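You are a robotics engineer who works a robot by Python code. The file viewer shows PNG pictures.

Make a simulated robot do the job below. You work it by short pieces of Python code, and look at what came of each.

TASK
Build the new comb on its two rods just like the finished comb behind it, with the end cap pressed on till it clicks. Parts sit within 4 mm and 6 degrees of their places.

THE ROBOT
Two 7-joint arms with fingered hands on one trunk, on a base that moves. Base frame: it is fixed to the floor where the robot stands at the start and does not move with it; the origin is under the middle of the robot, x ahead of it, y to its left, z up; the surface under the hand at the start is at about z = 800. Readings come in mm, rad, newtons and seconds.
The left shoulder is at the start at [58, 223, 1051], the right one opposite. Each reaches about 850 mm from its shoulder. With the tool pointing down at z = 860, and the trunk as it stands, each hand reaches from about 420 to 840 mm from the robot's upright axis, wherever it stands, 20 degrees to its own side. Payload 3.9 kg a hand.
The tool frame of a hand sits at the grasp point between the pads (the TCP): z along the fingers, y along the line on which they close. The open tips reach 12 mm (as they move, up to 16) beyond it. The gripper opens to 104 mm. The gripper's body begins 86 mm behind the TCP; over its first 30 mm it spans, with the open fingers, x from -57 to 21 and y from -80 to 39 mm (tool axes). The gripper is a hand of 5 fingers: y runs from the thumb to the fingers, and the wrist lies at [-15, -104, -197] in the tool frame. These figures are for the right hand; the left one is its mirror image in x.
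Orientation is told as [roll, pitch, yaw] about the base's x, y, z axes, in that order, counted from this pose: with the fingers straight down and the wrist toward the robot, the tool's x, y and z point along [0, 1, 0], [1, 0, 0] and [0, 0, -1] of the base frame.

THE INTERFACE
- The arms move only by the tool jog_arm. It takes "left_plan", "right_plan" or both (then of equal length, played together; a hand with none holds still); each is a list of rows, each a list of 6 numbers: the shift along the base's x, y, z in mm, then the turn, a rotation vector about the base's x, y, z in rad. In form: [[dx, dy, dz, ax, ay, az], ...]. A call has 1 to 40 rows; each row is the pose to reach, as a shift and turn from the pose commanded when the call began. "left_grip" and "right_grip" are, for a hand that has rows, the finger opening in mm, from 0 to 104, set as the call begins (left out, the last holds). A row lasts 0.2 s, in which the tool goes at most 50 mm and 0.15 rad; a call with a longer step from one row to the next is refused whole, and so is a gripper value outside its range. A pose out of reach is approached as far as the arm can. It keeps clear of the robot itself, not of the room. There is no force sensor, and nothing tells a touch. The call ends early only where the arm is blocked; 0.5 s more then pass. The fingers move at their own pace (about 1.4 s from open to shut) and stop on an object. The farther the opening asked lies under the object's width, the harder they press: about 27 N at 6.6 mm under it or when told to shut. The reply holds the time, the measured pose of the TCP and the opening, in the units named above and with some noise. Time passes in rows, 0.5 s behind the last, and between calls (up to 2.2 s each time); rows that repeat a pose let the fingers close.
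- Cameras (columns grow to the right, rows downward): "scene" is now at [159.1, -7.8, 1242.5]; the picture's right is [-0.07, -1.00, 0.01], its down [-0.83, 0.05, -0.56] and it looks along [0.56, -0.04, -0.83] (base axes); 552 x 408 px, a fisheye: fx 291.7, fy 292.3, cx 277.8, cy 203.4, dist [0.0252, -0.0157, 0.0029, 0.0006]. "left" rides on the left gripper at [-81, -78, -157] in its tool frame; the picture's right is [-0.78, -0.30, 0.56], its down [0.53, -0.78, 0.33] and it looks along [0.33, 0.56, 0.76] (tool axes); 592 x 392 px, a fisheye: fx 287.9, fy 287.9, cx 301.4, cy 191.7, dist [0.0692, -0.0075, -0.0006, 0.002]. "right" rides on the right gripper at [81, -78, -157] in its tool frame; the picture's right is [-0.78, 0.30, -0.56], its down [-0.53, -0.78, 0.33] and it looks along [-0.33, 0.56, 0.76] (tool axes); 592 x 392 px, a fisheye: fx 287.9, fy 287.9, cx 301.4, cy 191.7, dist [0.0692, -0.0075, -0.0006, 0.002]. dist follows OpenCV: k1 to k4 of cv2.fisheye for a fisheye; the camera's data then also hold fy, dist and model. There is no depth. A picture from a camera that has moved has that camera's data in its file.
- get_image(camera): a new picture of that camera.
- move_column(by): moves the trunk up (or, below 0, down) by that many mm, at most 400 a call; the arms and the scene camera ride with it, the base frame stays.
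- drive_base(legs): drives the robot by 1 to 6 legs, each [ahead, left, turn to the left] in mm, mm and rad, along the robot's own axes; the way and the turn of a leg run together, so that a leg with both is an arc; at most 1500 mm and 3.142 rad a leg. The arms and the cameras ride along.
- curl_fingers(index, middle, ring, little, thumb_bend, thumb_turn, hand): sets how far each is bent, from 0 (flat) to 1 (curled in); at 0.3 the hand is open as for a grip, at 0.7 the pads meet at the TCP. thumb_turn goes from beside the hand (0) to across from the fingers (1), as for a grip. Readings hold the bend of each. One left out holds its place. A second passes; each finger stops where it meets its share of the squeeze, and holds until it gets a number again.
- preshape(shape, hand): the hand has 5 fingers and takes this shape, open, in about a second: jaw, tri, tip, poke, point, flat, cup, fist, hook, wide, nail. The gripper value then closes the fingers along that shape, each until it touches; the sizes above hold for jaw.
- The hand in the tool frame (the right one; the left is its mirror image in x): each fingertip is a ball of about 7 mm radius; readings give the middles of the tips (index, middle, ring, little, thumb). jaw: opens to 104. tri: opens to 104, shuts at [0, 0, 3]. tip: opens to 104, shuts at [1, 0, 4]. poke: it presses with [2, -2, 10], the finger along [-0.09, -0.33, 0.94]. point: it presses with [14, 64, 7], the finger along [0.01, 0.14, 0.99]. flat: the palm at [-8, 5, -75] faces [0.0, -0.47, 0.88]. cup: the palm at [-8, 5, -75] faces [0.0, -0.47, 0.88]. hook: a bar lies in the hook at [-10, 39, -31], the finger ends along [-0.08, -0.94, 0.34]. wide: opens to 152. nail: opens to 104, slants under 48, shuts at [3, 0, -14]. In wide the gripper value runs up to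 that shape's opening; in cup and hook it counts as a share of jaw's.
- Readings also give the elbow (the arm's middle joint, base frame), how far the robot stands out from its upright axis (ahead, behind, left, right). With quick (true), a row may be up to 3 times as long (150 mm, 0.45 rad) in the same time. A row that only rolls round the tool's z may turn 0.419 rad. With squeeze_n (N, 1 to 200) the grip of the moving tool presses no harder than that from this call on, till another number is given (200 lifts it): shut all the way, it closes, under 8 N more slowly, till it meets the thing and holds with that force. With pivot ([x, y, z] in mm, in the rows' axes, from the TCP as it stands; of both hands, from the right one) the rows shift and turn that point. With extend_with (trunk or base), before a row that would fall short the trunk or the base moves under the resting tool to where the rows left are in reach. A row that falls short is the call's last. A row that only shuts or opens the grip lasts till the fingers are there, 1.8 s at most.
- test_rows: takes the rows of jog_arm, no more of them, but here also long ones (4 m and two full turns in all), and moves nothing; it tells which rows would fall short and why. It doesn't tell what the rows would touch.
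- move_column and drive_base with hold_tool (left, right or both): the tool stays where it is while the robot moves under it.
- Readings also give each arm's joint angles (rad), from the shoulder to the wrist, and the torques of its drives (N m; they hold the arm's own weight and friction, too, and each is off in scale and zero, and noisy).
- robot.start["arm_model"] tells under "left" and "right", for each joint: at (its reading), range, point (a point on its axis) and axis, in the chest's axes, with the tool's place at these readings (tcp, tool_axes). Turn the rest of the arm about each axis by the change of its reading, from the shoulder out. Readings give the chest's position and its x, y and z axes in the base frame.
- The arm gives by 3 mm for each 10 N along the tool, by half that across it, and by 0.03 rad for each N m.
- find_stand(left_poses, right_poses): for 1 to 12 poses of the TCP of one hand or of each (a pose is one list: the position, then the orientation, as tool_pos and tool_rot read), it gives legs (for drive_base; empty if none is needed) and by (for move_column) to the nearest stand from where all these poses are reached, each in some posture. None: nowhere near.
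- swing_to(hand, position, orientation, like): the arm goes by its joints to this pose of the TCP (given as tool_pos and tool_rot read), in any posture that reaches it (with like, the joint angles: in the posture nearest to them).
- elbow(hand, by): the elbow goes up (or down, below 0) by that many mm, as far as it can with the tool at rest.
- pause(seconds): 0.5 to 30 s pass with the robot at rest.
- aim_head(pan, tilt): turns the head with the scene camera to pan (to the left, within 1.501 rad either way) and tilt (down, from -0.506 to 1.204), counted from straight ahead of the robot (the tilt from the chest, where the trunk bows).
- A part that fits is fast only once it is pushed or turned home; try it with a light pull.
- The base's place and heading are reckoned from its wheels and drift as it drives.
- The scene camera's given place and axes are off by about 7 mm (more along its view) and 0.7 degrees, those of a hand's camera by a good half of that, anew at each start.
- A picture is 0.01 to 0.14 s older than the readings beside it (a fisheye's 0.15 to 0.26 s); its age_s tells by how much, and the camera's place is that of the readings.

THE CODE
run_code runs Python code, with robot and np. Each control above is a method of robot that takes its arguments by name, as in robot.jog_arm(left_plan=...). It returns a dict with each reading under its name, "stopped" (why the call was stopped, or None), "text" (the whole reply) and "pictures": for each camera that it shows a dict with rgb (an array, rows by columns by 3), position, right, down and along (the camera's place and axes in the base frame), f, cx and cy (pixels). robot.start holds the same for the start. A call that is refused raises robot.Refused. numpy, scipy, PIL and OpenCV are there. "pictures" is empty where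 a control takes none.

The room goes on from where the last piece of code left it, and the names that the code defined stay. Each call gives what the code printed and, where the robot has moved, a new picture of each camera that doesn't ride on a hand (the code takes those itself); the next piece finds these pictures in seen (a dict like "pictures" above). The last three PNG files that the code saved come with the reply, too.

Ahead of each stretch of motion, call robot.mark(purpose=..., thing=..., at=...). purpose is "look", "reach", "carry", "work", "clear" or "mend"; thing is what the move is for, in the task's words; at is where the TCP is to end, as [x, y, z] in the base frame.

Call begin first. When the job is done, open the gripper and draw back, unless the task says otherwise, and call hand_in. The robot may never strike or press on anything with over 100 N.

Request:
begin()

```text
The code runs in /workdir/runs/start0.
time_s: 0.0
left_tool_pos: [570.9, 34.6, 1123.3]
left_tool_rot: [0.0, 0.003, -0.001]
left_finger_gap: 103.7
left_shape: jaw
left_bend: [0.3, 0.3, 0.3, 0.3, 0.3, 0.97]
left_fingertips: [[-6.1, 58.2, 2.4], [11.5, 59.0, 4.2], [27.8, 60.2, 0.0], [43.0, 56.9, -19.2], [-0.3, -58.9, 1.8]]
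left_joint angles: [2.15, 0.279, -1.29, 1.342, -1.841, 1.723, -2.129]
left_joint torques: [16.2, 0.44, 5.16, -1.55, -0.58, -0.39, 0.27]
left_elbow: [349.0, 294.0, 1184.2]
right_tool_pos: [389.6, -425.8, 1139.2]
right_tool_rot: [0.0, 0.002, 0.0]
right_finger_gap: 103.4
right_shape: jaw
right_bend: [0.3, 0.3, 0.3, 0.3, 0.3, 0.97]
right_fingertips: [[6.7, 58.4, 2.4], [-11.1, 58.8, 3.8], [-28.3, 59.0, 0.4], [-43.6, 56.7, -19.3], [-0.2, -58.6, 2.6]]
right_joint angles: [1.885, 1.293, -0.661, 1.796, -1.613, 2.012, -2.71]
right_joint torques: [6.7, -1.67, 5.0, -0.44, -0.2, -0.73, 0.04]
right_elbow: [156.1, -534.2, 1081.3]
trunk travel left (down, up): [-175.0, 216.0]
robot x, y, heading: [2.0, -0.7, 0.002]
stands out: [647.0, 424.0, 367.0, 607.0]
chest position: [19.8, -2.3, 1056.7]
chest axes: [[0.9858, 0.0003, -0.1682], [0.0, 1.0, 0.0018], [0.1682, -0.0017, 0.9858]]
head pan, tilt: [-0.066, 0.805]
at 0 s; pictures: scene
```

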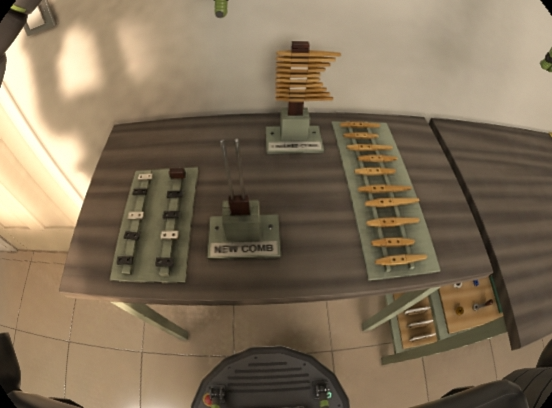

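```python
from PIL import Image
import cv2, json
print(robot.start.keys())
print(robot.start['text'])
print(json.dumps(robot.start['arm_model'],default=str))
ims={}
for c in ['scene','left','right']:
    r=robot.get_image(camera=c)
    p=r['pictures'][c]; ims[c]=p
    print(c,{k:v for k,v in p.items() if k!='rgb'})
im=Image.fromarray(ims['scene']['rgb']); im.resize((1656,1224),Image.LANCZOS).save('s.png')
Image.fromarray(ims['left']['rgb']).resize((1184,784),Image.LANCZOS).save('l.png')
Image.fromarray(ims['right']['rgb']).resize((1184,784),Image.LANCZOS).save('r.png')
```

```text
dict_keys(['stopped', 'text', 'time_s', 'left_tool_pos', 'left_tool_rot', 'left_finger_gap', 'left_shape', 'left_bend', 'left_fingertips', 'left_joint angles', 'left_joint torques', 'left_elbow', 'right_tool_pos', 'right_tool_rot', 'right_finger_gap', 'right_shape', 'right_bend', 'right_fingertips', 'right_joint angles', 'right_joint torques', 'right_elbow', 'trunk travel left (down, up)', 'robot x, y, heading', 'stands out', 'chest position', 'chest axes', 'head pan, tilt', 'pictures', 'arm_model'])
time_s: 0.0
left_tool_pos: [570.9, 34.6, 1123.3]
left_tool_rot: [0.0, 0.003, -0.001]
left_finger_gap: 103.7
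left_shape: jaw
left_bend: [0.3, 0.3, 0.3, 0.3, 0.3, 0.97]
left_fingertips: [[-6.1, 58.2, 2.4], [11.5, 59.0, 4.2], [27.8, 60.2, 0.0], [43.0, 56.9, -19.2], [-0.3, -58.9, 1.8]]
left_joint angles: [2.15, 0.279, -1.29, 1.342, -1.841, 1.723, -2.129]
left_joint torques: [16.2, 0.44, 5.16, -1.55, -0.58, -0.39, 0.27]
left_elbow: [349.0, 294.0, 1184.2]
right_tool_pos: [389.6, -425.8, 1139.2]
right_tool_rot: [0.0, 0.002, 0.0]
right_finger_gap: 103.4
right_shape: jaw
right_bend: [0.3, 0.3, 0.3, 0.3, 0.3, 0.97]
right_fingertips: [[6.7, 58.4, 2.4], [-11.1, 58.8, 3.8], [-28.3, 59.0, 0.4], [-43.6, 56.7, -19.3], [-0.2, -58.6, 2.6]]
right_joint angles: [1.885, 1.293, -0.661, 1.796, -1.613, 2.012, -2.71]
right_joint torques: [6.7, -1.67, 5.0, -0.44, -0.2, -0.73, 0.04]
right_elbow: [156.1, -534.2, 1081.3]
trunk travel left (down, up): [-175.0, 216.0]
robot x, y, heading: [2.0, -0.7, 0.002]
stands out: [647.0, 424.0, 367.0, 607.0]
chest position: [19.8, -2.3, 1056.7]
chest axes: [[0.9858, 0.0003, -0.1682], [0.0, 1.0, 0.0018], [0.1682, -0.0017, 0.9858]]
head pan, tilt: [-0.066, 0.805]
{"left": {"at": [2.15077, 0.2789, -1.29032, 1.34268, -1.8408, 1.72316, -2.12983], "range": [[-1.15192, 2.96706], [-0.40143, 2.56563], [-2.56563, 2.56563], [0.03491, 2.51327], [-2.86234, 2.86234], [-2.00713, 2.00713], [-3.00197, 3.00197]], "point": [[38.2, 155.4, 0.1], [38.2, 224.9, 0.0], [117.2, 252.0, 51.9], [302.8, 296.9, 180.5], [342.2, 225.4, 236.2], [393.3, 53.4, 336.6], [433.3, 53.3, 298.9]], "axis": [[-0.0003, -1.0, 0.0017], [-0.5494, 0.0016, 0.8355], [-0.8033, -0.276, -0.5277], [0.5916, -0.2677, -0.7605], [-0.2486, 0.8368, -0.4879], [0.5814, 0.5317, 0.6158], [-0.728, 0.0021, 0.6856]], "slides": [false, false, false, false, false, false, false], "tcp": [529.5, 37.9, 159.8], "tool_axes": [[0.0004, 1.0, -0.0026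], [0.9856, 0.0, 0.1688], [0.1688, -0.0027, -0.9856]]}, "right": {"at": [1.88426, 1.29311, -0.66235, 1.79594, -1.61251, 2.01271, -2.70997], "range": [[-1.15192, 2.96706], [-0.40143, 2.56563], [-2.56563, 2.56563], [0.03491, 2.51327], [-2.86234, 2.86234], [-2.00713, 2.00713], [-3.00197, 3.00197]], "point": [[38.1, -151.7, 0.7], [38.1, -221.2, 0.8], [63.7, -315.7, 9.3], [129.7, -532.8, 47.8], [160.6, -514.0, 139.8], [212.4, -435.7, 322.8], [252.4, -435.8, 285.1]], "axis": [[-0.0003, -1.0, 0.0017], [0.3099, -0.0017, -0.9508], [0.2604, -0.9616, 0.0866], [-0.9117, -0.2153, 0.35], [0.2518, 0.3806, 0.8898], [-0.2865, 0.9075, -0.3071], [0.728, -0.0022, -0.6856]], "slides": [false, false, false, false, false, false, false], "tcp": [348.6, -421.3, 145.9], "tool_axes": [[0.0004, 1.0, -0.0027], [0.9857, 0.0001, 0.1688], [0.1688, -0.0028, -0.9856]]}}
scene {'position': array([ 159.1,   -7.8, 1242.5]), 'right': array([-0.0653, -0.9978,  0.0094]), 'down': array([-0.8258,  0.0488, -0.5618]), 'along': array([ 0.5602, -0.0444, -0.8272]), 'f': 291.7, 'cx': 277.8, 'cy': 203.4, 'fy': 292.3, 'dist': array([ 0.0252, -0.0157,  0.0029,  0.0006]), 'model': 'fisheye', 'age_s': 0.229}
left {'position': array([ 492.9,  -46.6, 1281.1]), 'right': array([-0.2957, -0.7749, -0.5587]), 'down': array([-0.7762,  0.5358, -0.3325]), 'along': array([ 0.5569,  0.3353, -0.7599]), 'f': 287.9, 'cx': 301.4, 'cy': 191.7, 'fy': 287.9, 'dist': array([ 0.0692, -0.0075, -0.0006,  0.002 ]), 'model': 'fisheye', 'age_s': 0.204}
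right {'position': array([ 312.7, -344.1, 1296.5]), 'right': array([ 0.2964, -0.7767,  0.5558]), 'down': array([-0.7767, -0.5346, -0.3329]), 'along': array([ 0.5557, -0.333 , -0.7618]), 'f': 287.9, 'cx': 301.4, 'cy': 191.7, 'fy': 287.9, 'dist': array([ 0.0692, -0.0075, -0.0006,  0.002 ]), 'model': 'fisheye', 'age_s': 0.194}
at 0 s; pictures: s.png, l.png, r.png
```

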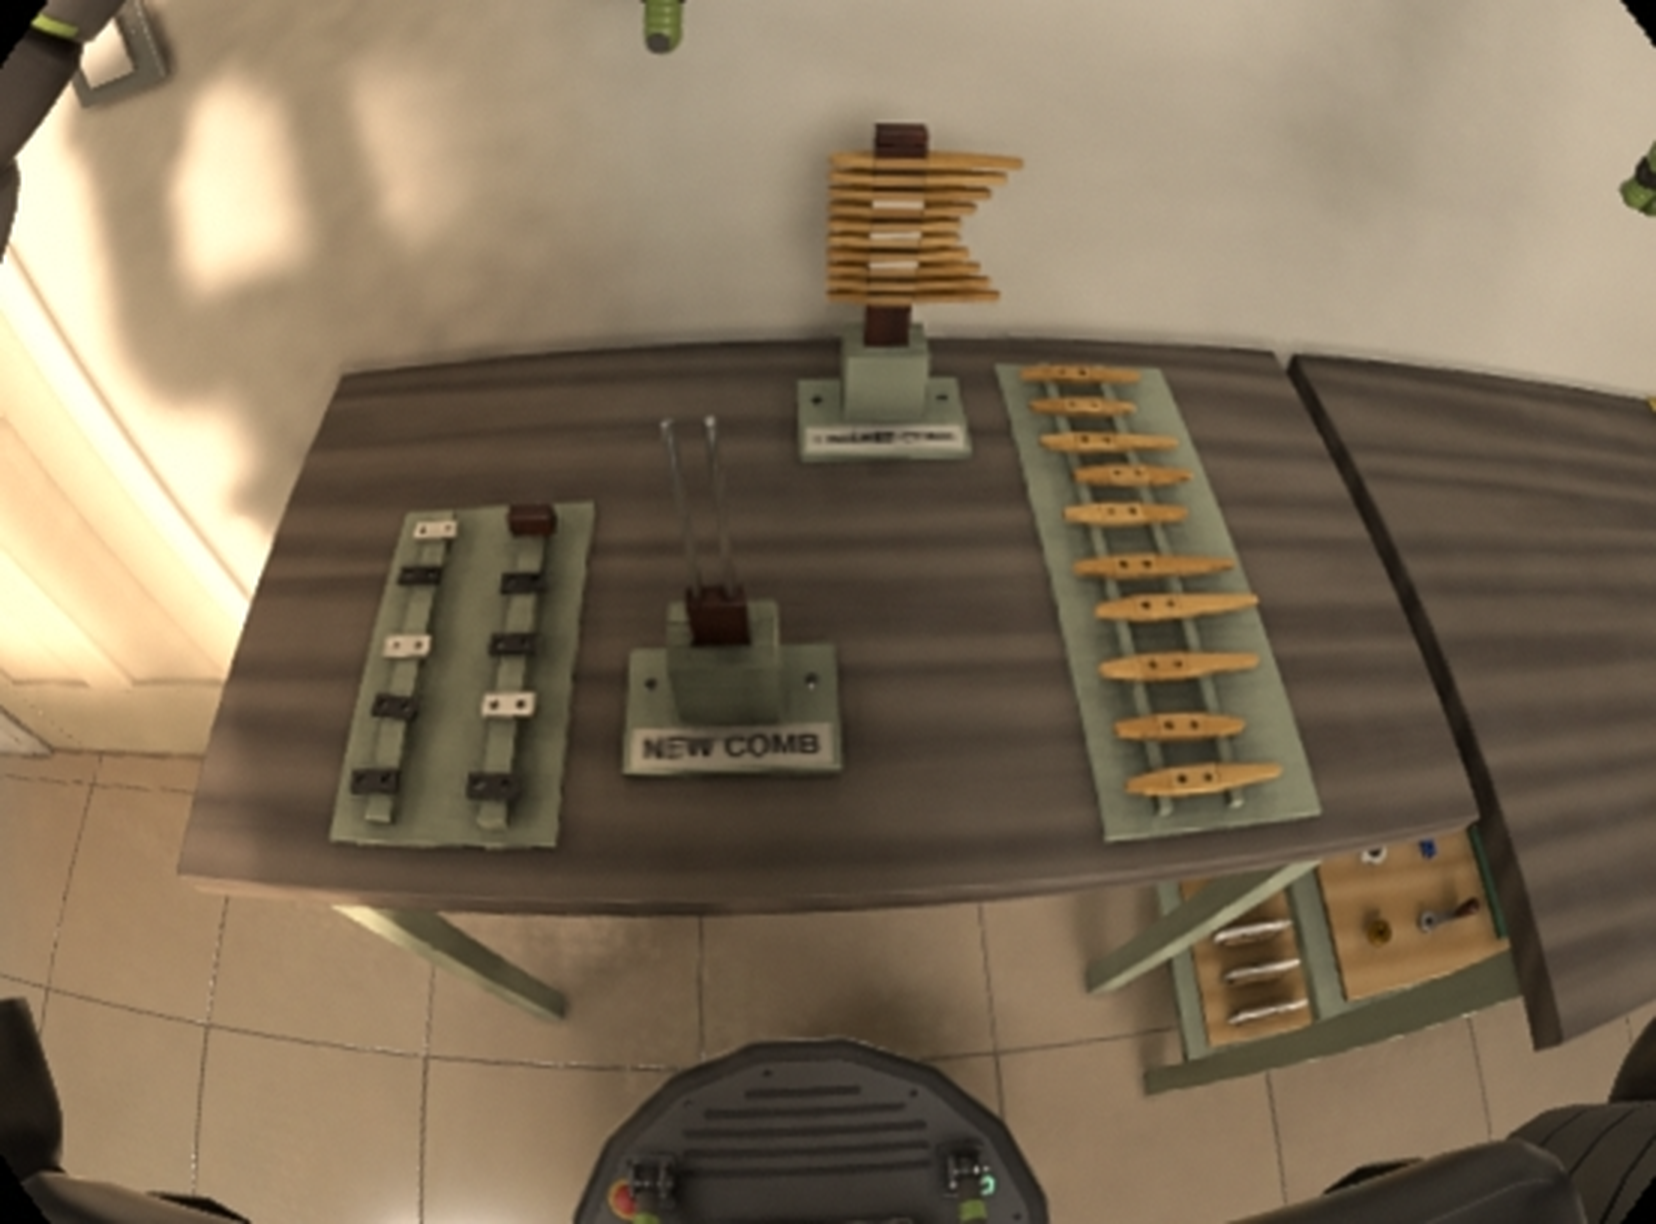

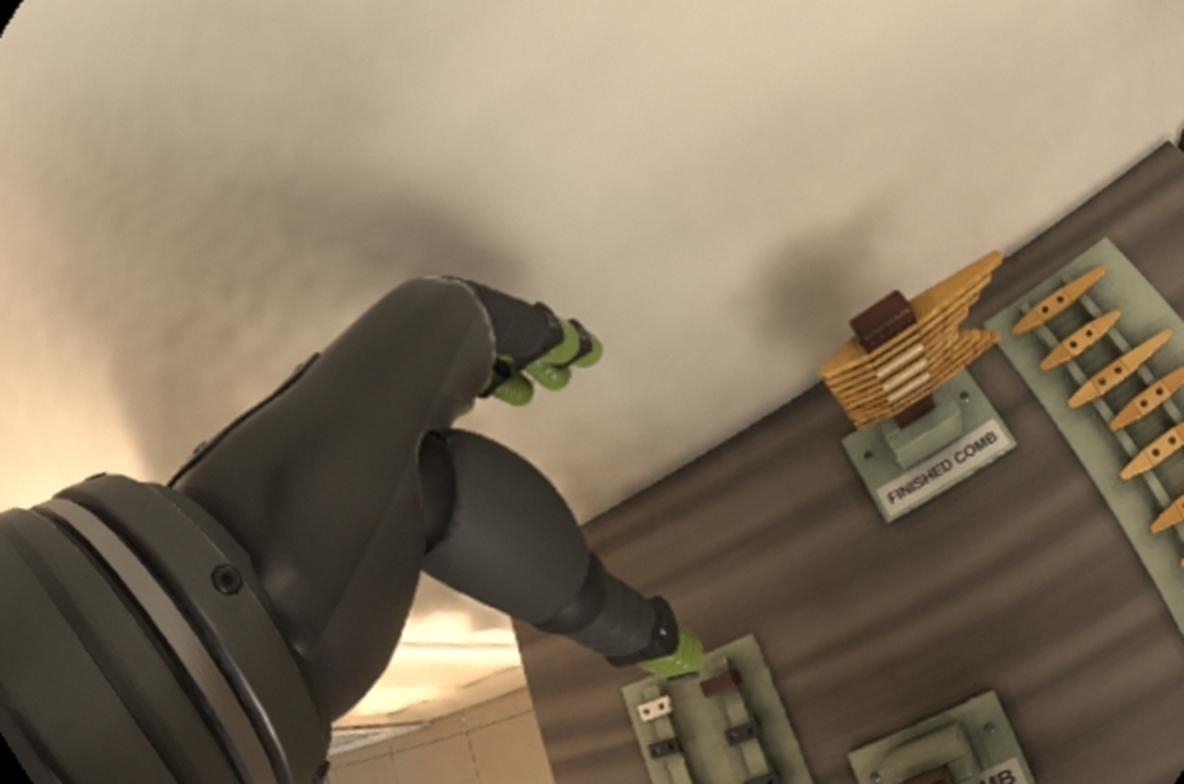

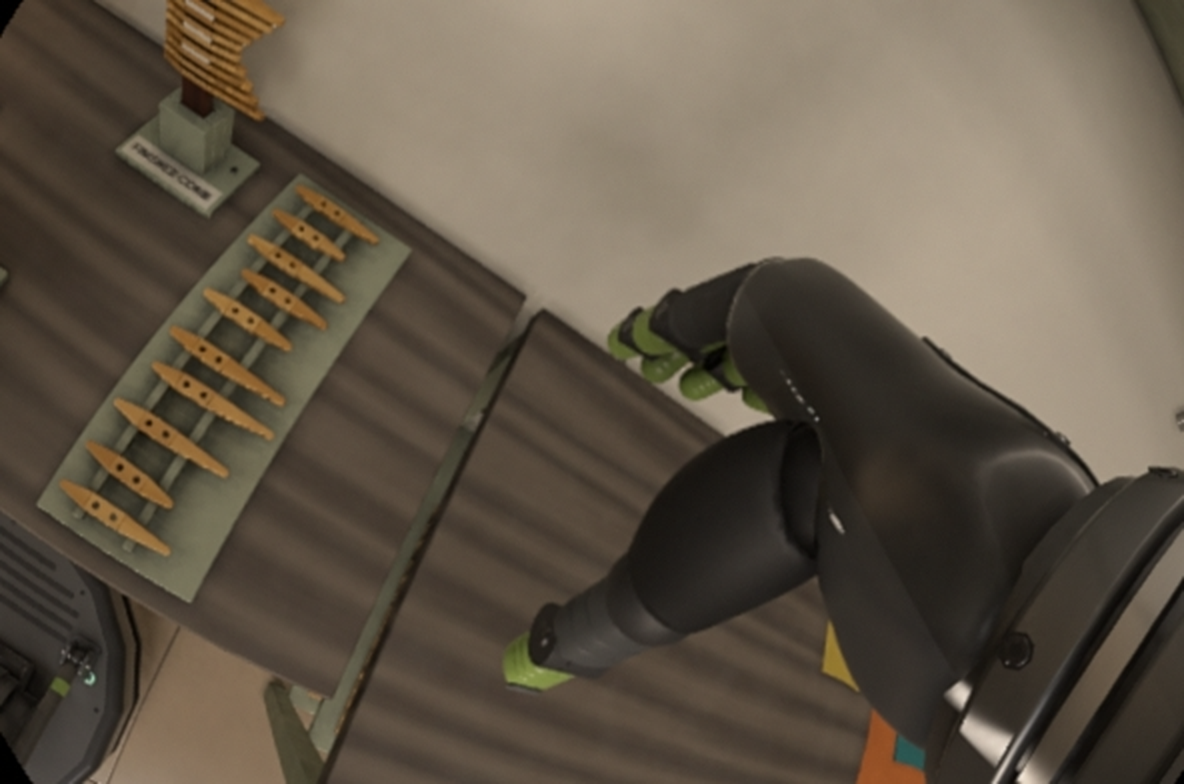

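```python
def grab(c,n=6):
    acc=None
    for i in range(n):
        p=robot.get_image(camera=c)['pictures'][c]
        acc=p['rgb'].astype(float) if acc is None else acc+p['rgb']
    p=dict(p); p['rgb']=acc/n
    return p
def crop(p,box,s,name,gam=1.0):
    x0,y0,x1,y1=box
    a=np.clip(p['rgb'],0,255).astype(np.float32)
    # output pixel (i) -> x0 + (i+0.5)/s -0.5
    M=np.array([[1/s,0,x0+0.5/s-0.5],[0,1/s,y0+0.5/s-0.5]])
    o=cv2.warpAffine(a,M,(int((x1-x0)*s),int((y1-y0)*s)),flags=cv2.INTER_CUBIC|cv2.WARP_INVERSE_MAP)
    o=np.clip(o/255,0,1)**gam*255
    o=o.astype(np.uint8)
    if name: Image.fromarray(o).save(name)
    return o
S0=grab('scene',12); L0=grab('left',8); R0=grab('right',8)
crop(S0,(255,30,355,160),9,'a.png',0.8)
crop(S0,(320,110,450,290),7,'b.png',0.8)
crop(S0,(100,130,290,290),7,'c.png',0.7)
print(robot.get_image(camera='scene')['time_s'])
```

```text
Traceback (most recent call last):
  File "code2", line 23, in <module>
    print(robot.get_image(camera='scene')['time_s'])
          ~~~~~~~~~~~~~~~~~~~~~~~~~~~~~~~^^^^^^^^^^
KeyError: 'time_s'
at 0 s; pictures: a.png, b.png, c.png
```

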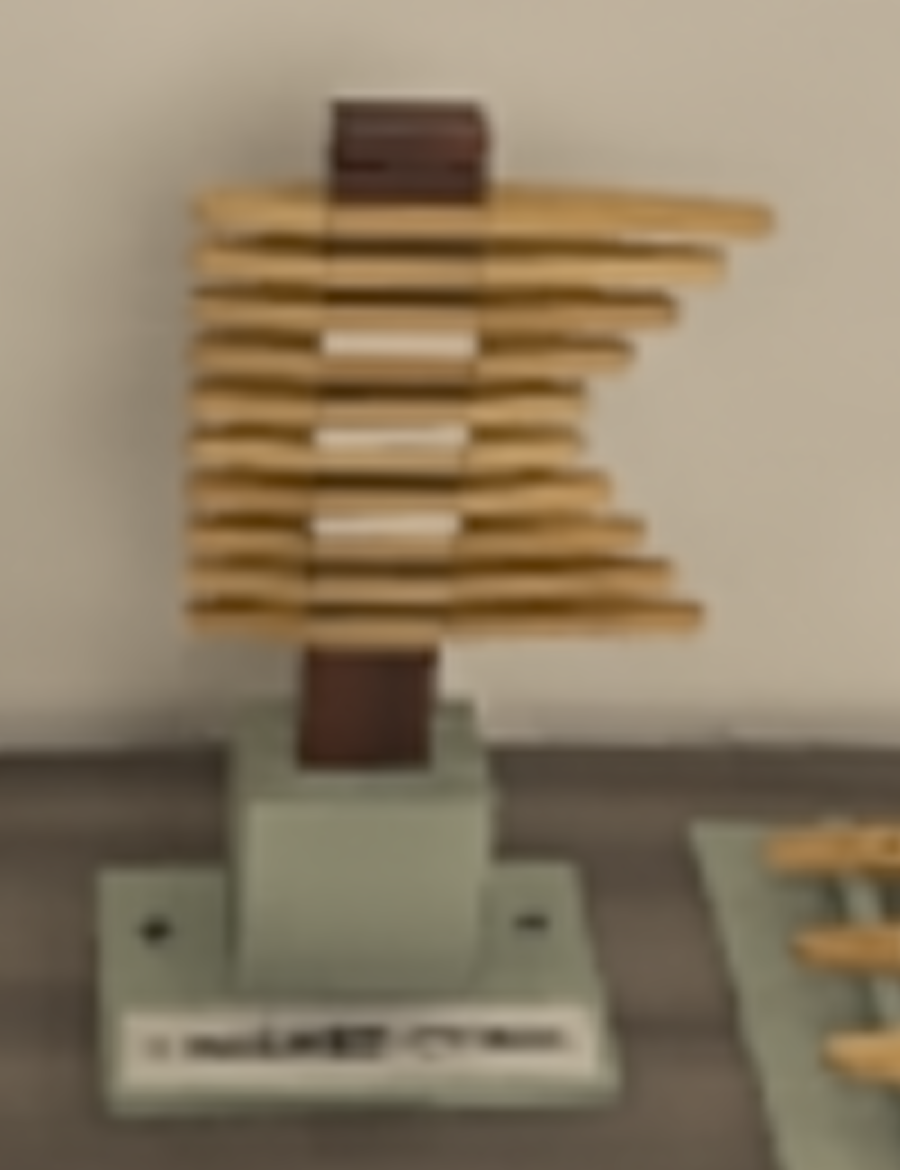

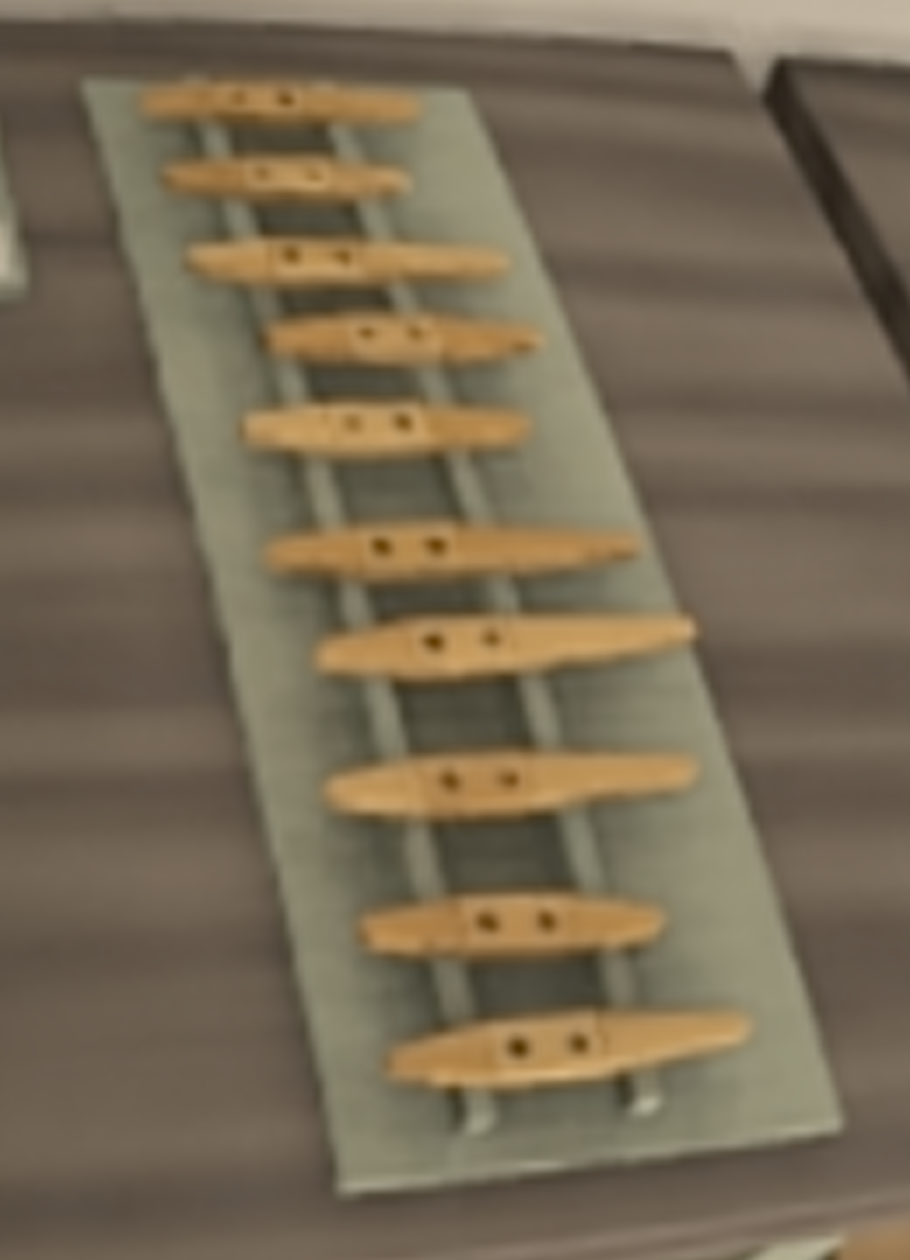

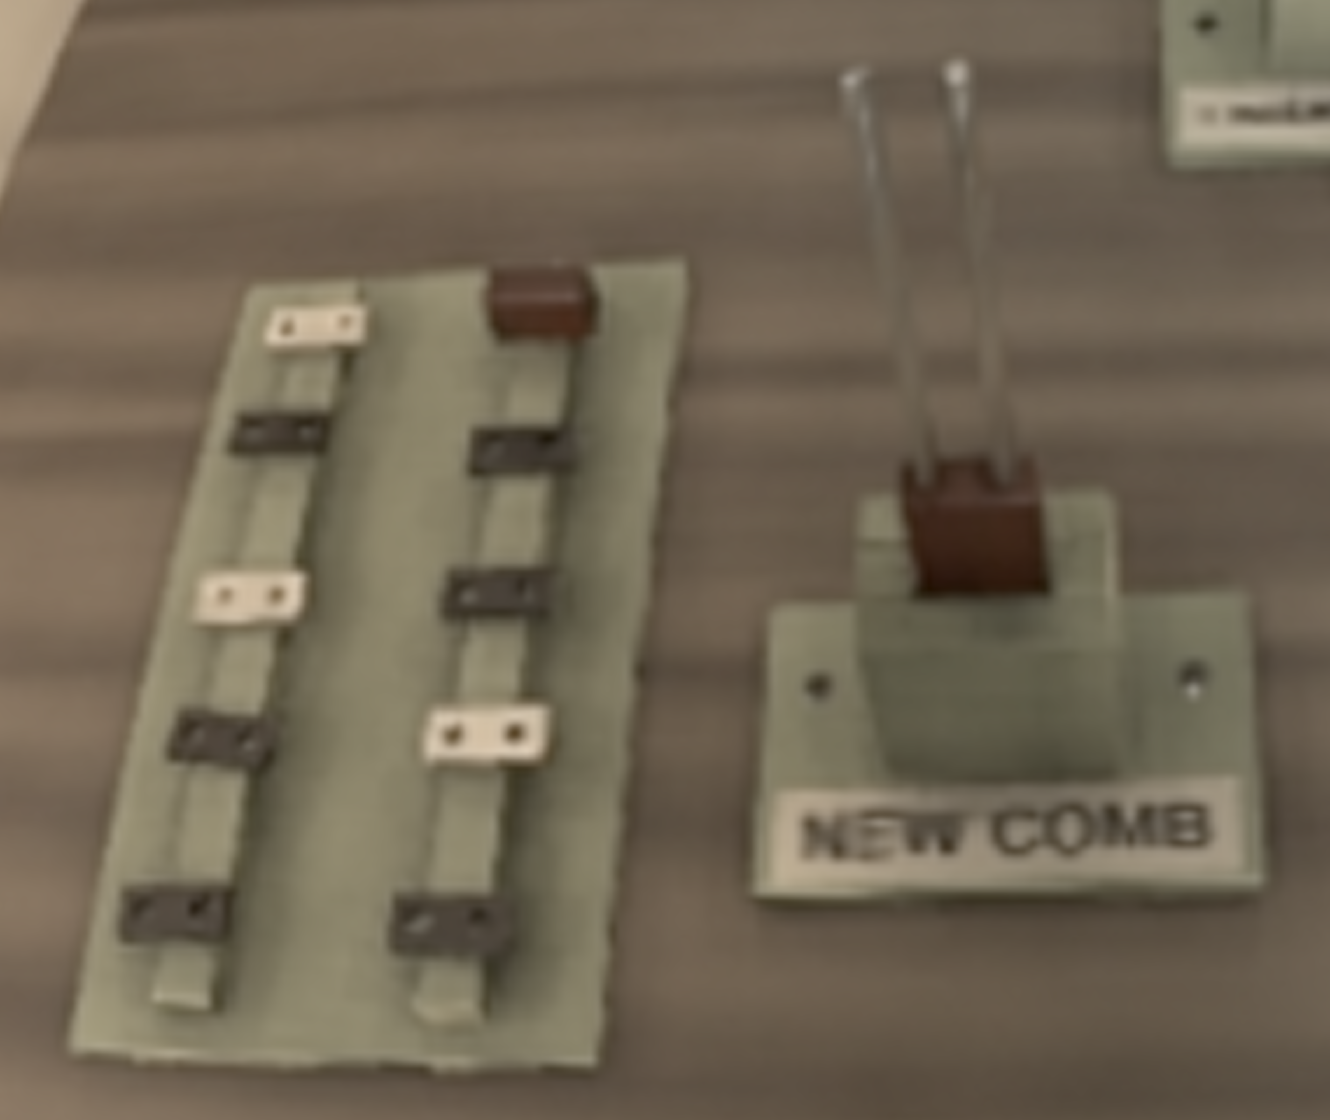

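```python
from scipy.spatial.transform import Rotation as Rot
from scipy.optimize import least_squares
np.set_printoptions(precision=2,suppress=True,linewidth=160)
def camR(p):
    M=np.array([p['right'],p['down'],p['along']],float).T
    u,s,vt=np.linalg.svd(M); return u@vt
def proj(p,X):
    X=np.atleast_2d(np.array(X,float)); R=p.get('R'); 
    if R is None: R=camR(p)
    c=(X-p['position'])@R
    r=np.hypot(c[:,0],c[:,1]); th=np.arctan2(r,c[:,2]); k=p['dist']
    td=th*(1+k[0]*th**2+k[1]*th**4+k[2]*th**6+k[3]*th**8)
    s=td/np.maximum(r,1e-9)
    return np.stack([p['cx']+p['f']*c[:,0]*s,p['cy']+p['fy']*c[:,1]*s],1)
def ray(p,uv):
    uv=np.atleast_2d(np.array(uv,float)); R=p.get('R')
    if R is None: R=camR(p)
    x=(uv[:,0]-p['cx'])/p['f']; y=(uv[:,1]-p['cy'])/p['fy']; td=np.hypot(x,y); th=td.copy(); k=p['dist']
    for i in range(12):
        f=th*(1+k[0]*th**2+k[1]*th**4+k[2]*th**6+k[3]*th**8)-td
        th-=f/(1+3*k[0]*th**2+5*k[1]*th**4+7*k[2]*th**6+9*k[3]*th**8)
    s=np.sin(th)/np.maximum(td,1e-9)
    return np.stack([x*s,y*s,np.cos(th)],1)@R.T
def onz(p,uv,z):
    d=ray(p,uv); t=(z-p['position'][2])/d[:,2]; return p['position']+d*t[:,None]
def tri(obs):
    A=np.zeros((3,3));b=np.zeros(3)
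    for p,uv in obs:
        d=ray(p,uv)[0]; P=np.eye(3)-np.outer(d,d); A+=P;b+=P@p['position']
    X=np.linalg.solve(A,b)
    return X,[ (proj(p,X)[0]-uv).round(2) for p,uv in obs]
def uc(box,s,pt): return np.array([box[0]+(pt[0]+0.5)/s-0.5, box[1]+(pt[1]+0.5)/s-0.5])
crop(L0,(400,110,592,290),7,'a.png',0.8)
crop(R0,(10,70,220,310),6,'b.png',0.7)
crop(L0,(290,290,540,392),6,'c.png',0.7)
```

```text
at 0 s; pictures: a.png, b.png, c.png
```

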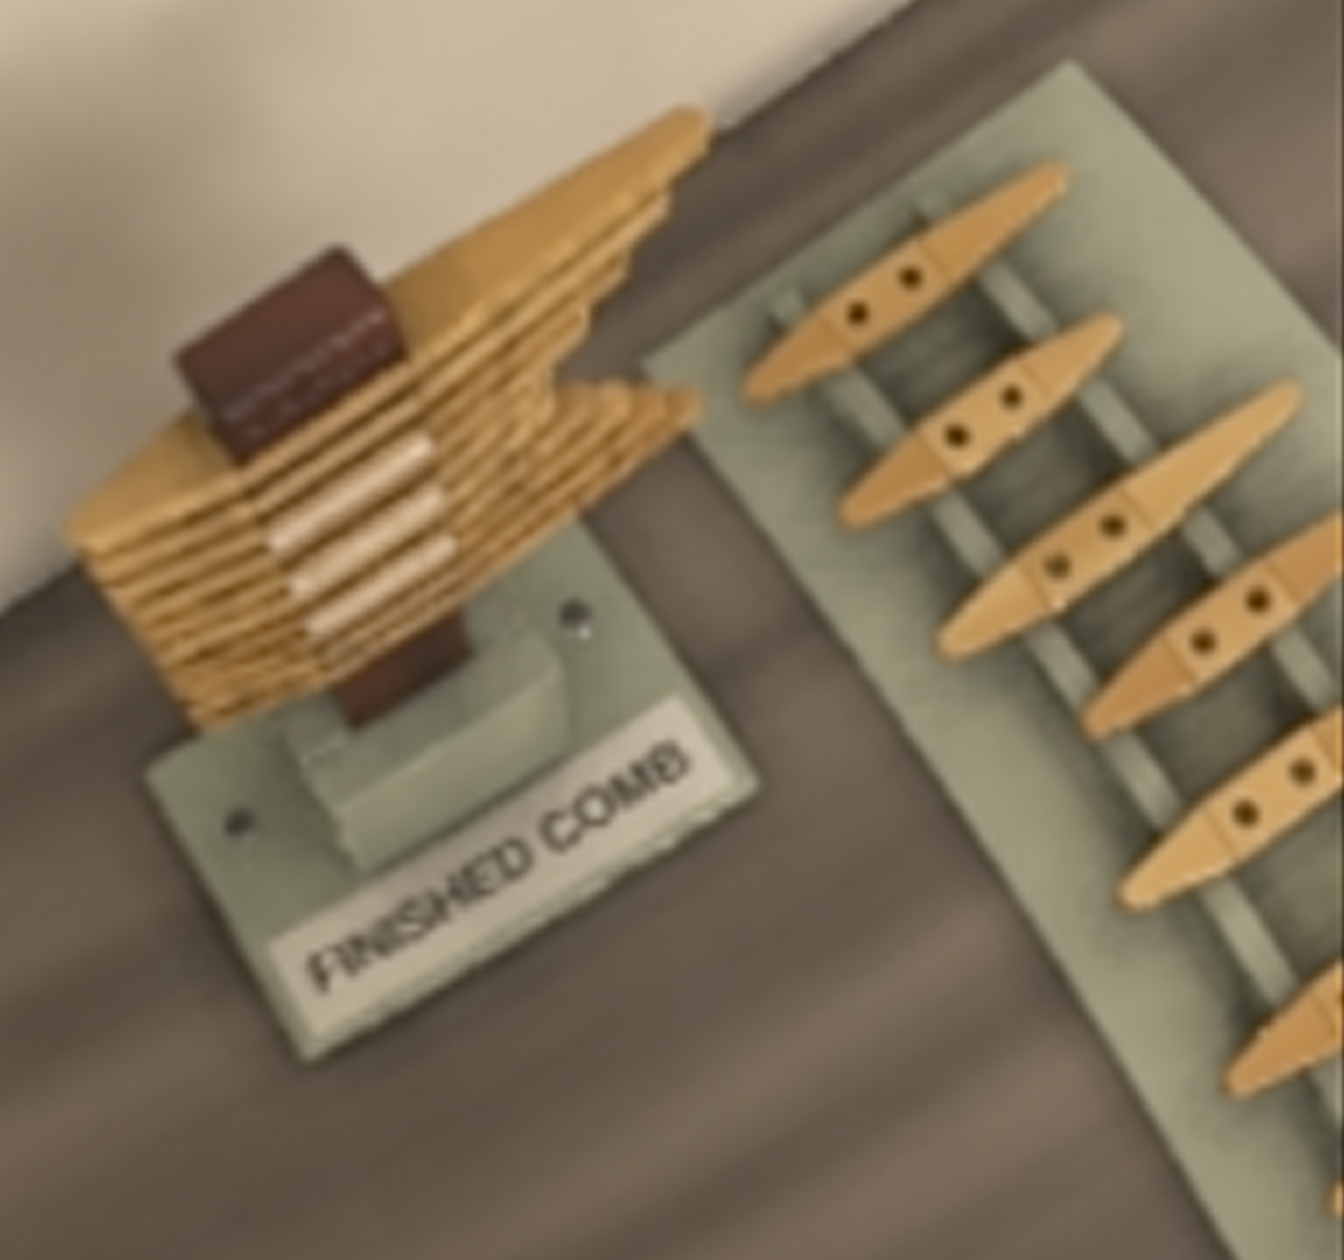

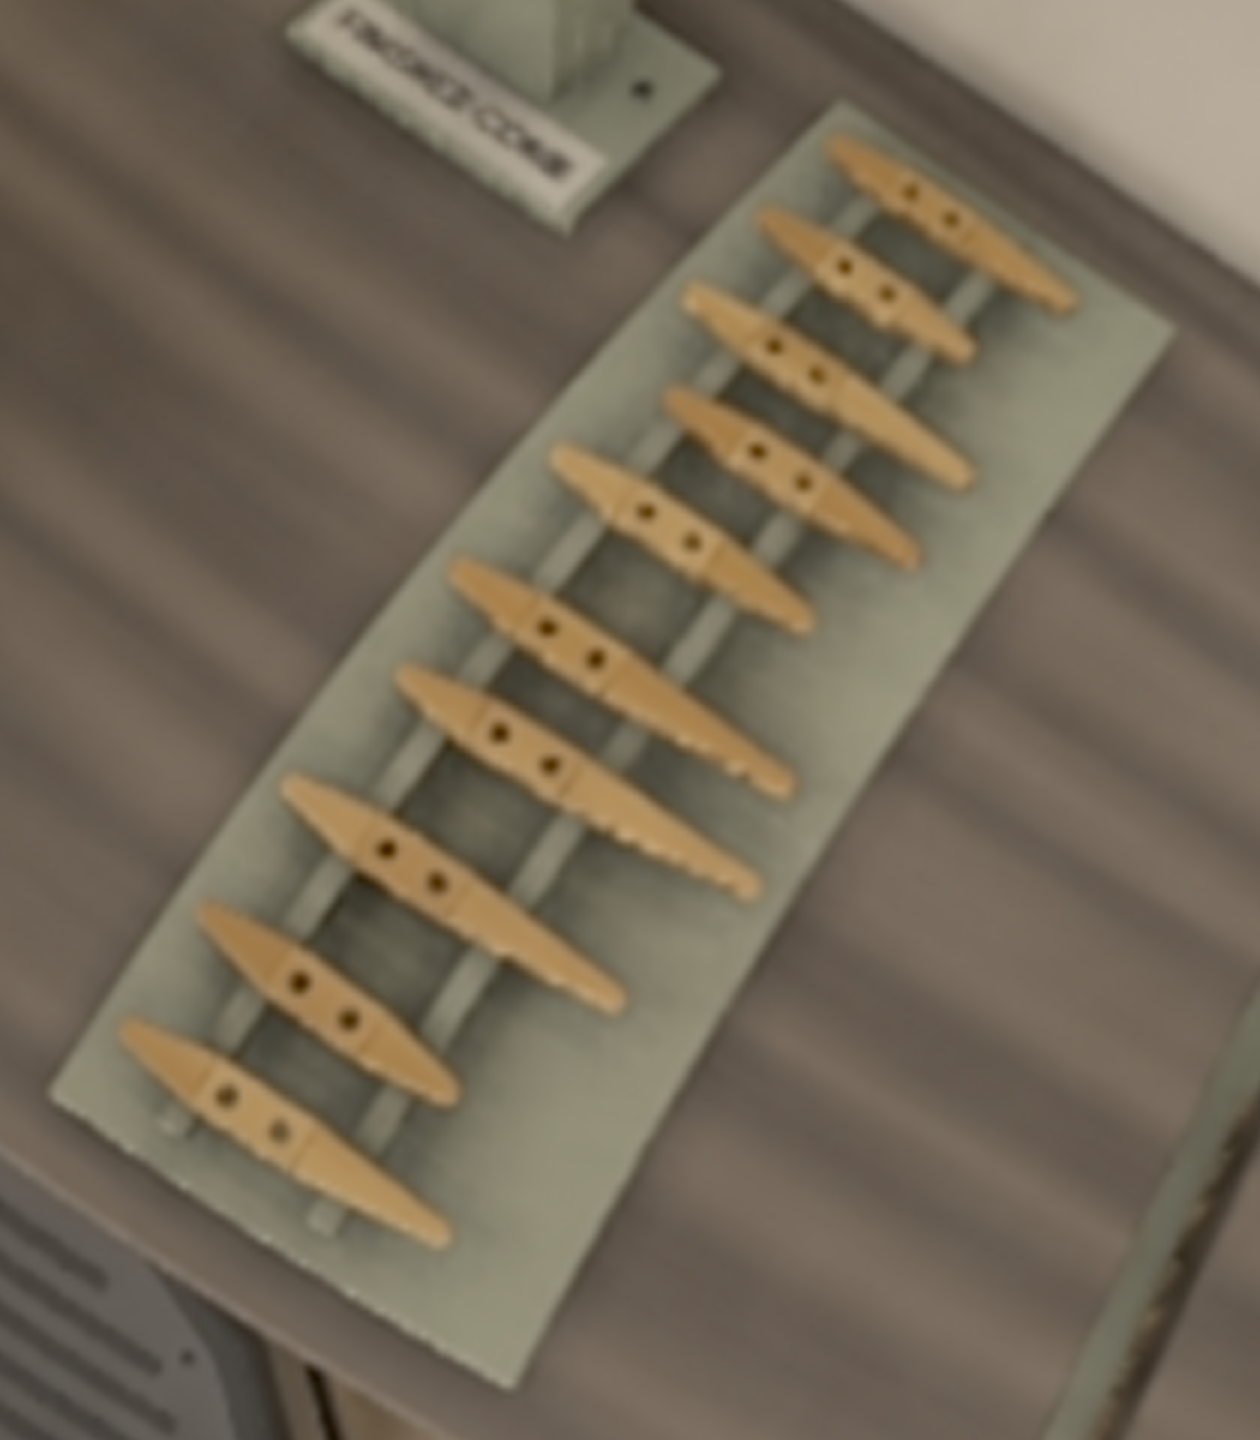

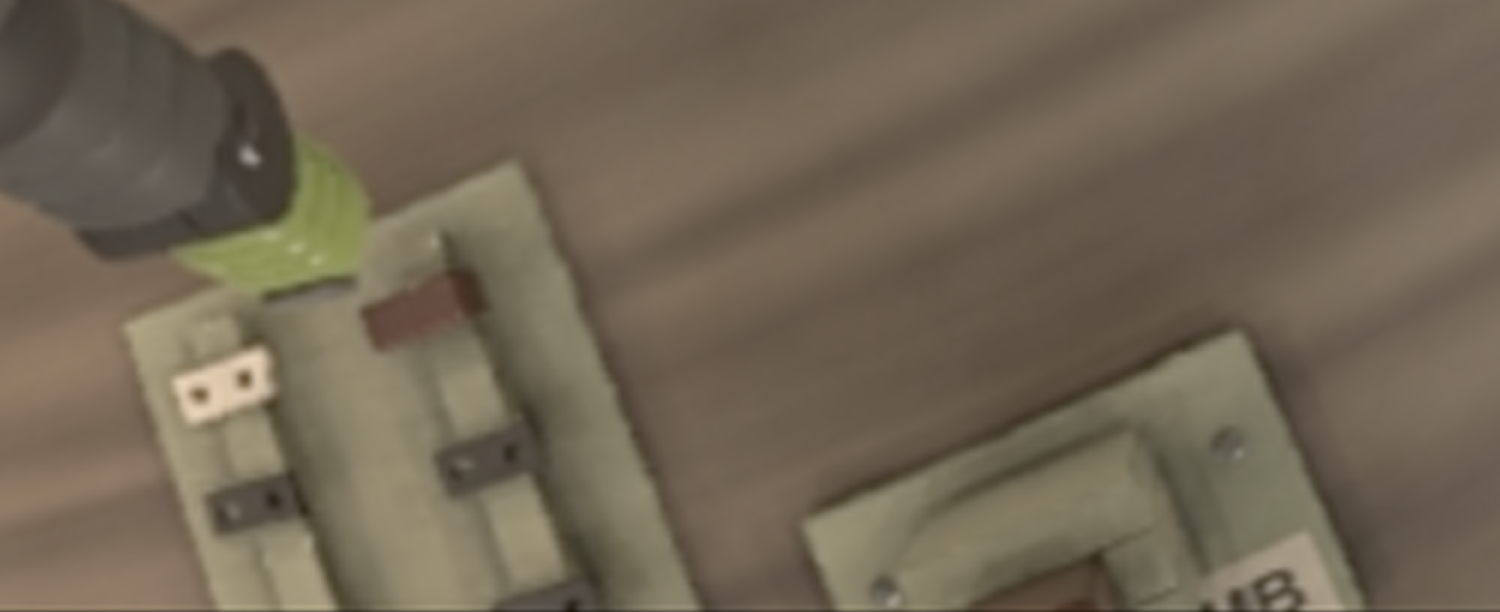

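```python
bS=(320,110,450,290); bR=(10,70,220,310); bL=(400,110,592,290)
tS=[[(519,1047),(579,1043),(388,1066),(752,1024)],[(487,922),(547,920),(360,930),(667,918)],[(450,780),(509,778),(324,793),(700,768)],[(433,642),(491,638),(315,658),(697,626)],[(381,547),(436,546),(266,553),(641,547)],[(352,424),(403,422),(242,428),(532,426)],[(367,333),(415,333),(265,337),(545,340)],[(292,256),(344,257),(187,257),(510,260)],[(263,175),(315,176),(163,175),(411,180)],[(238,98),(286,99),(140,102),(422,105)]]
tR=[[(227,1096),(280,1131),(121,1028),(452,1240)],[(300,982),(349,1019),(198,910),(460,1099)],[(387,849),(437,882),(283,782),(627,1005)],[(500,733),(550,765),(397,672),(762,892)],[(547,628),(596,659),(450,568),(796,790)],[(646,512),(692,542),(550,453),(816,625)],[(758,451),(803,482),(666,396),(921,562)],[(774,346),(817,375),(682,292),(976,482)],[(845,267),(887,294),(757,214),(976,355)],[(911,192),(951,219),(826,143),(1078,305)]]
tL={9:[(857,314),(910,277)],8:[(957,436),(1011,397)],7:[(1058,567),(1113,526)],6:[(1203,642),(1258,600)],5:[(1245,814),(1302,773)]}
for i in range(10):
    P=[]
    for j in range(2):
        obs=[(S0,uc(bS,7,tS[i][j])),(R0,uc(bR,6,tR[i][j]))]
        if i in tL: obs.append((L0,uc(bL,7,tL[i][j])))
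        X,e=tri(obs); P.append(X); print(i,j,X,e)
    z=(P[0][2]+P[1][2])/2
    Q=onz(R0,[uc(bR,6,q) for q in tR[i]],z); c=(Q[0]+Q[1])/2
    print('   pitch',np.linalg.norm(P[0]-P[1]).round(1),'left',np.linalg.norm(Q[2]-c).round(1),'right',np.linalg.norm(Q[3]-c).round(1))
print(onz(S0,[uc(bS,7,q) for q in [(340,1190),(842,1128),(82,80),(467,92)]],800))
for a,b in zip([(340,1190),(842,1128),(82,80),(467,92)],[(48,1095),(513,1388),(842,98),(1178,327)]):
    print(tri([(S0,uc(bS,7,a)),(R0,uc(bR,6,b))]))
```

```text
0 0 [ 317.92 -212.72  825.1 ] [array([1.34, 1.93]), array([ 0.23, -2.7 ])]
0 1 [ 317.8  -228.65  824.35] [array([1.21, 1.73]), array([ 0.2 , -2.45])]
   pitch 16.0 left 40.1 right 58.2
1 0 [ 350.93 -212.75  824.99] [array([1.19, 1.79]), array([ 0.22, -2.48])]
1 1 [ 350.01 -228.56  825.18] [array([1.15, 1.69]), array([ 0.2 , -2.38])]
   pitch 15.8 left 40.3 right 42.3
2 0 [ 390.36 -212.54  826.05] [array([0.97, 1.51]), array([ 0.2 , -2.07])]
2 1 [ 390.14 -228.56  826.12] [array([0.82, 1.27]), array([ 0.17, -1.77])]
   pitch 16.0 left 40.8 right 66.2
3 0 [ 431.93 -219.07  825.7 ] [array([0.81, 1.32]), array([ 0.18, -1.8 ])]
3 1 [ 431.91 -235.42  826.53] [array([0.75, 1.21]), array([ 0.17, -1.67])]
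   pitch 16.4 left 40.7 right 73.7
4 0 [ 462.63 -212.21  826.35] [array([0.73, 1.24]), array([ 0.18, -1.67])]
4 1 [ 462.99 -228.39  825.87] [array([0.64, 1.07]), array([ 0.16, -1.45])]
   pitch 16.2 left 40.1 right 73.4
5 0 [ 506.13 -215.78  827.77] [array([1.06, 0.41]), array([ 1.07, -1.19]), array([-0.86,  1.85])]
5 1 [ 506.18 -231.33  827.89] [array([1.09, 0.47]), array([ 0.87, -1.19]), array([-0.85,  1.57])]
   pitch 15.5 left 40.5 right 50.2
6 0 [ 539.98 -229.83  828.47] [array([1.13, 0.3 ]), array([ 0.73, -0.93]), array([-1.02,  1.54])]
6 1 [ 540.22 -245.65  827.84] [array([1.27, 0.35]), array([ 0.69, -1.03]), array([-1.12,  1.55])]
   pitch 15.8 left 39.7 right 49.6
7 0 [ 570.24 -213.52  829.93] [array([0.87, 0.23]), array([ 0.77, -0.81]), array([-0.76,  1.49])]
7 1 [ 570.22 -229.52  829.81] [array([0.58, 0.11]), array([ 0.83, -0.67]), array([-0.5 ,  1.45])]
   pitch 16.0 left 40.4 right 65.4
8 0 [ 606.19 -213.63  829.78] [array([0.88, 0.08]), array([ 0.63, -0.57]), array([-0.86,  1.43])]
8 1 [ 606.01 -229.7   830.13] [array([ 0.47, -0.09]), array([ 0.62, -0.31]), array([-0.49,  1.24])]
   pitch 16.1 left 40.2 right 41.5
9 0 [ 641.35 -213.45  831.35] [array([ 0.64, -0.08]), array([ 0.55, -0.31]), array([-0.68,  1.27])]
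9 1 [ 641.19 -229.25  831.45] [array([ 0.46, -0.14]), array([ 0.51, -0.2 ]), array([-0.51,  1.13])]
   pitch 15.8 left 39.6 right 57.2
[[ 300.2  -169.15  800.  ]
 [ 298.18 -308.93  800.  ]
 [ 687.12 -173.97  800.  ]
 [ 683.37 -315.42  800.  ]]
(array([ 292.94, -167.81,  809.  ]), [array([1.64, 2.42]), array([ 0.29, -3.23])])
(array([ 293.77, -307.89,  803.84]), [array([1.2 , 1.55]), array([ 0.11, -2.37])])
(array([ 667.18, -168.14,  815.85]), [array([0.14, 0.29]), array([ 0.06, -0.36])])
(array([ 669.14, -306.7 ,  812.53]), [array([-0.08, -0.16]), array([-0.04,  0.22])])
at 0 s; pictures: none, as the robot has not moved
```

```python
bC=(100,130,290,290); bL2=(290,290,540,392)
# spacers
spS={'A0':[(145,905),(200,903)],'A1':[(193,738),(250,738)],'A2':[(224,596),(277,595)],'A3':[(253,432),(305,431)],'A4':[(287,327),(346,322)],
     'B0':[(420,922),(480,917)],'B1':[(452,735),(515,733)],'B2':[(470,593),(527,590)],'B3':[(495,447),(548,440)]}
for k,a,b in [('A4',(287,327),(199,393)),('A4',(346,322),(244,379)),('A3',(253,432),(233,511)),('A3',(305,431),(275,498)),('B3',(495,447),(463,466)),('B3',(548,440),(512,453))]:
    print(k,tri([(S0,uc(bC,7,a)),(L0,uc(bL2,6,b))]))
for a,b in [((250,287),(123,325)),((687,260),(517,160)),((770,603),(803,520)),((1250,593),(1240,330)),((818,685),(885,591)),((1192,676),(1228,443))]:
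    print(tri([(S0,uc(bC,7,a)),(L0,uc(bL2,6,b))]))
for k,v in spS.items(): print(k,onz(S0,[uc(bC,7,q) for q in v],828).ravel())
# rods
for z in [880,890,900,910]:
    B=onz(S0,[uc(bC,7,q) for q in [(926,478),(1007,474)]],z); print(z,B.ravel(),np.linalg.norm(B[0]-B[1]))
for z in [990,1000,1010,1020,1030]:
    B=onz(S0,[uc(bC,7,q) for q in [(853,78),(957,70)]],z); print(z,B.ravel(),np.linalg.norm(B[0]-B[1]))
bA=(255,30,355,160)
for a,b in [((333,100),(174,352)),((485,102),(338,243)),((775,215),(706,115)),((195,205),(68,530)),((704,615),(703,405)),((188,615),(200,725)),((155,930),(238,823)),((531,921),(573,613))]:
    print(tri([(S0,uc(bA,9,a)),(L0,uc(bL,7,b))]))
for i in range(3):
    r=robot.get_image(camera='left'); p=r['pictures']['left']; print(r.keys(),p['position'],p['right'].tolist(),p['along'].tolist())
print(r['text'])
```

```text
A4 (array([515.21, 228.58, 831.11]), [array([2.42, 0.7 ]), array([-2.82,  0.9 ])])
A4 (array([514.48, 210.82, 832.79]), [array([1.84, 0.53]), array([-2.16,  0.69])])
A3 (array([480.09, 231.37, 829.71]), [array([2.51, 0.71]), array([-2.87,  0.93])])
A3 (array([479.96, 216.54, 829.26]), [array([2.14, 0.59]), array([-2.46,  0.79])])
B3 (array([471.59, 160.24, 828.44]), [array([2.24, 0.51]), array([-2.56,  0.87])])
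B3 (array([470.57, 144.59, 831.54]), [array([2.25, 0.48]), array([-2.57,  0.89])])
(array([542.9 , 252.9 , 818.73]), [array([1.99, 0.62]), array([-2.34,  0.72])])
(array([543.05, 118.05, 816.68]), [array([1.96, 0.39]), array([-2.31,  0.83])])
(array([426.63,  84.4 , 818.27]), [array([2.69, 0.38]), array([-2.98,  1.09])])
(array([425.33, -32.81, 815.43]), [array([1.72, 0.06]), array([-1.96,  0.78])])
(array([402.34,  71.43, 819.21]), [array([2.51, 0.32]), array([-2.75,  0.99])])
(array([402.12, -18.24, 816.22]), [array([2.32, 0.1 ]), array([-2.6,  1. ])])
A0 [344.01 239.31 828.   344.59 224.11 828.  ]
A1 [389.25 234.95 828.   388.87 218.66 828.  ]
A2 [430.77 234.94 828.   430.35 219.3  828.  ]
A3 [483.52 238.28 828.   482.68 222.13 828.  ]
A4 [520.23 236.28 828.   520.36 217.74 828.  ]
B0 [339.59 165.82 828.   340.68 151.1  828.  ]
B1 [388.17 164.08 828.   388.18 147.89 828.  ]
B2 [428.35 165.08 828.   428.47 149.87 828.  ]
B3 [473.38 165.03 828.   474.65 150.44 828.  ]
880 [418.94  42.29 880.   418.93  24.45 880.  ] 17.840857850487374
890 [411.77  40.91 890.   411.76  23.56 890.  ] 17.348696254611863
900 [404.61  39.53 900.   404.59  22.67 900.  ] 16.85653465873635
910 [397.44  38.15 910.   397.43  21.78 910.  ] 16.364373062860828
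990 [429.34  43.32 990.   429.78  24.43 990.  ] 18.891889001346605
1000 [ 418.64   41.29 1000.    419.06   23.15 1000.  ] 18.143695377530882
1010 [ 407.94   39.27 1010.    408.34   21.88 1010.  ] 17.395501753715184
1020 [ 397.23   37.24 1020.    397.62   20.6  1020.  ] 16.647308129899486
1030 [ 386.53   35.22 1030.    386.9    19.32 1030.  ] 15.899114506083768
(array([ 623.82,  -64.55, 1033.66]), [array([0.92, 0.02]), array([-1.42,  0.78])])
(array([ 623.58,  -91.95, 1033.67]), [array([ 0.36, -0.01]), array([-0.55,  0.33])])
(array([ 617.71, -148.96, 1014.24]), [array([ 0.4 , -0.06]), array([-0.59,  0.41])])
(array([ 620.09,  -39.11, 1013.3 ]), [array([0.98, 0.08]), array([-1.48,  0.72])])
(array([ 616.05, -147.89,  918.44]), [array([ 0.76, -0.08]), array([-1.  ,  0.61])])
(array([617.46, -38.54, 918.32]), [array([1.13, 0.07]), array([-1.51,  0.72])])
(array([626.01, -32.29, 821.06]), [array([1.33, 0.08]), array([-1.62,  0.76])])
(array([ 625.68, -121.91,  821.19]), [array([ 1.04, -0.04]), array([-1.27,  0.7 ])])
dict_keys(['stopped', 'text', 'taken', 'pictures']) [ 492.9  -46.6 1281.1] [-0.2957, -0.7749, -0.5587] [0.5569, 0.3353, -0.7599]
dict_keys(['stopped', 'text', 'taken', 'pictures']) [ 492.9  -46.6 1281.1] [-0.2957, -0.7749, -0.5587] [0.5569, 0.3353, -0.7599]
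dict_keys(['stopped', 'text', 'taken', 'pictures']) [ 492.9  -46.6 1281.1] [-0.2957, -0.7749, -0.5587] [0.5569, 0.3353, -0.7599]
taken
at 0 s; pictures: none, as the robot has not moved
```

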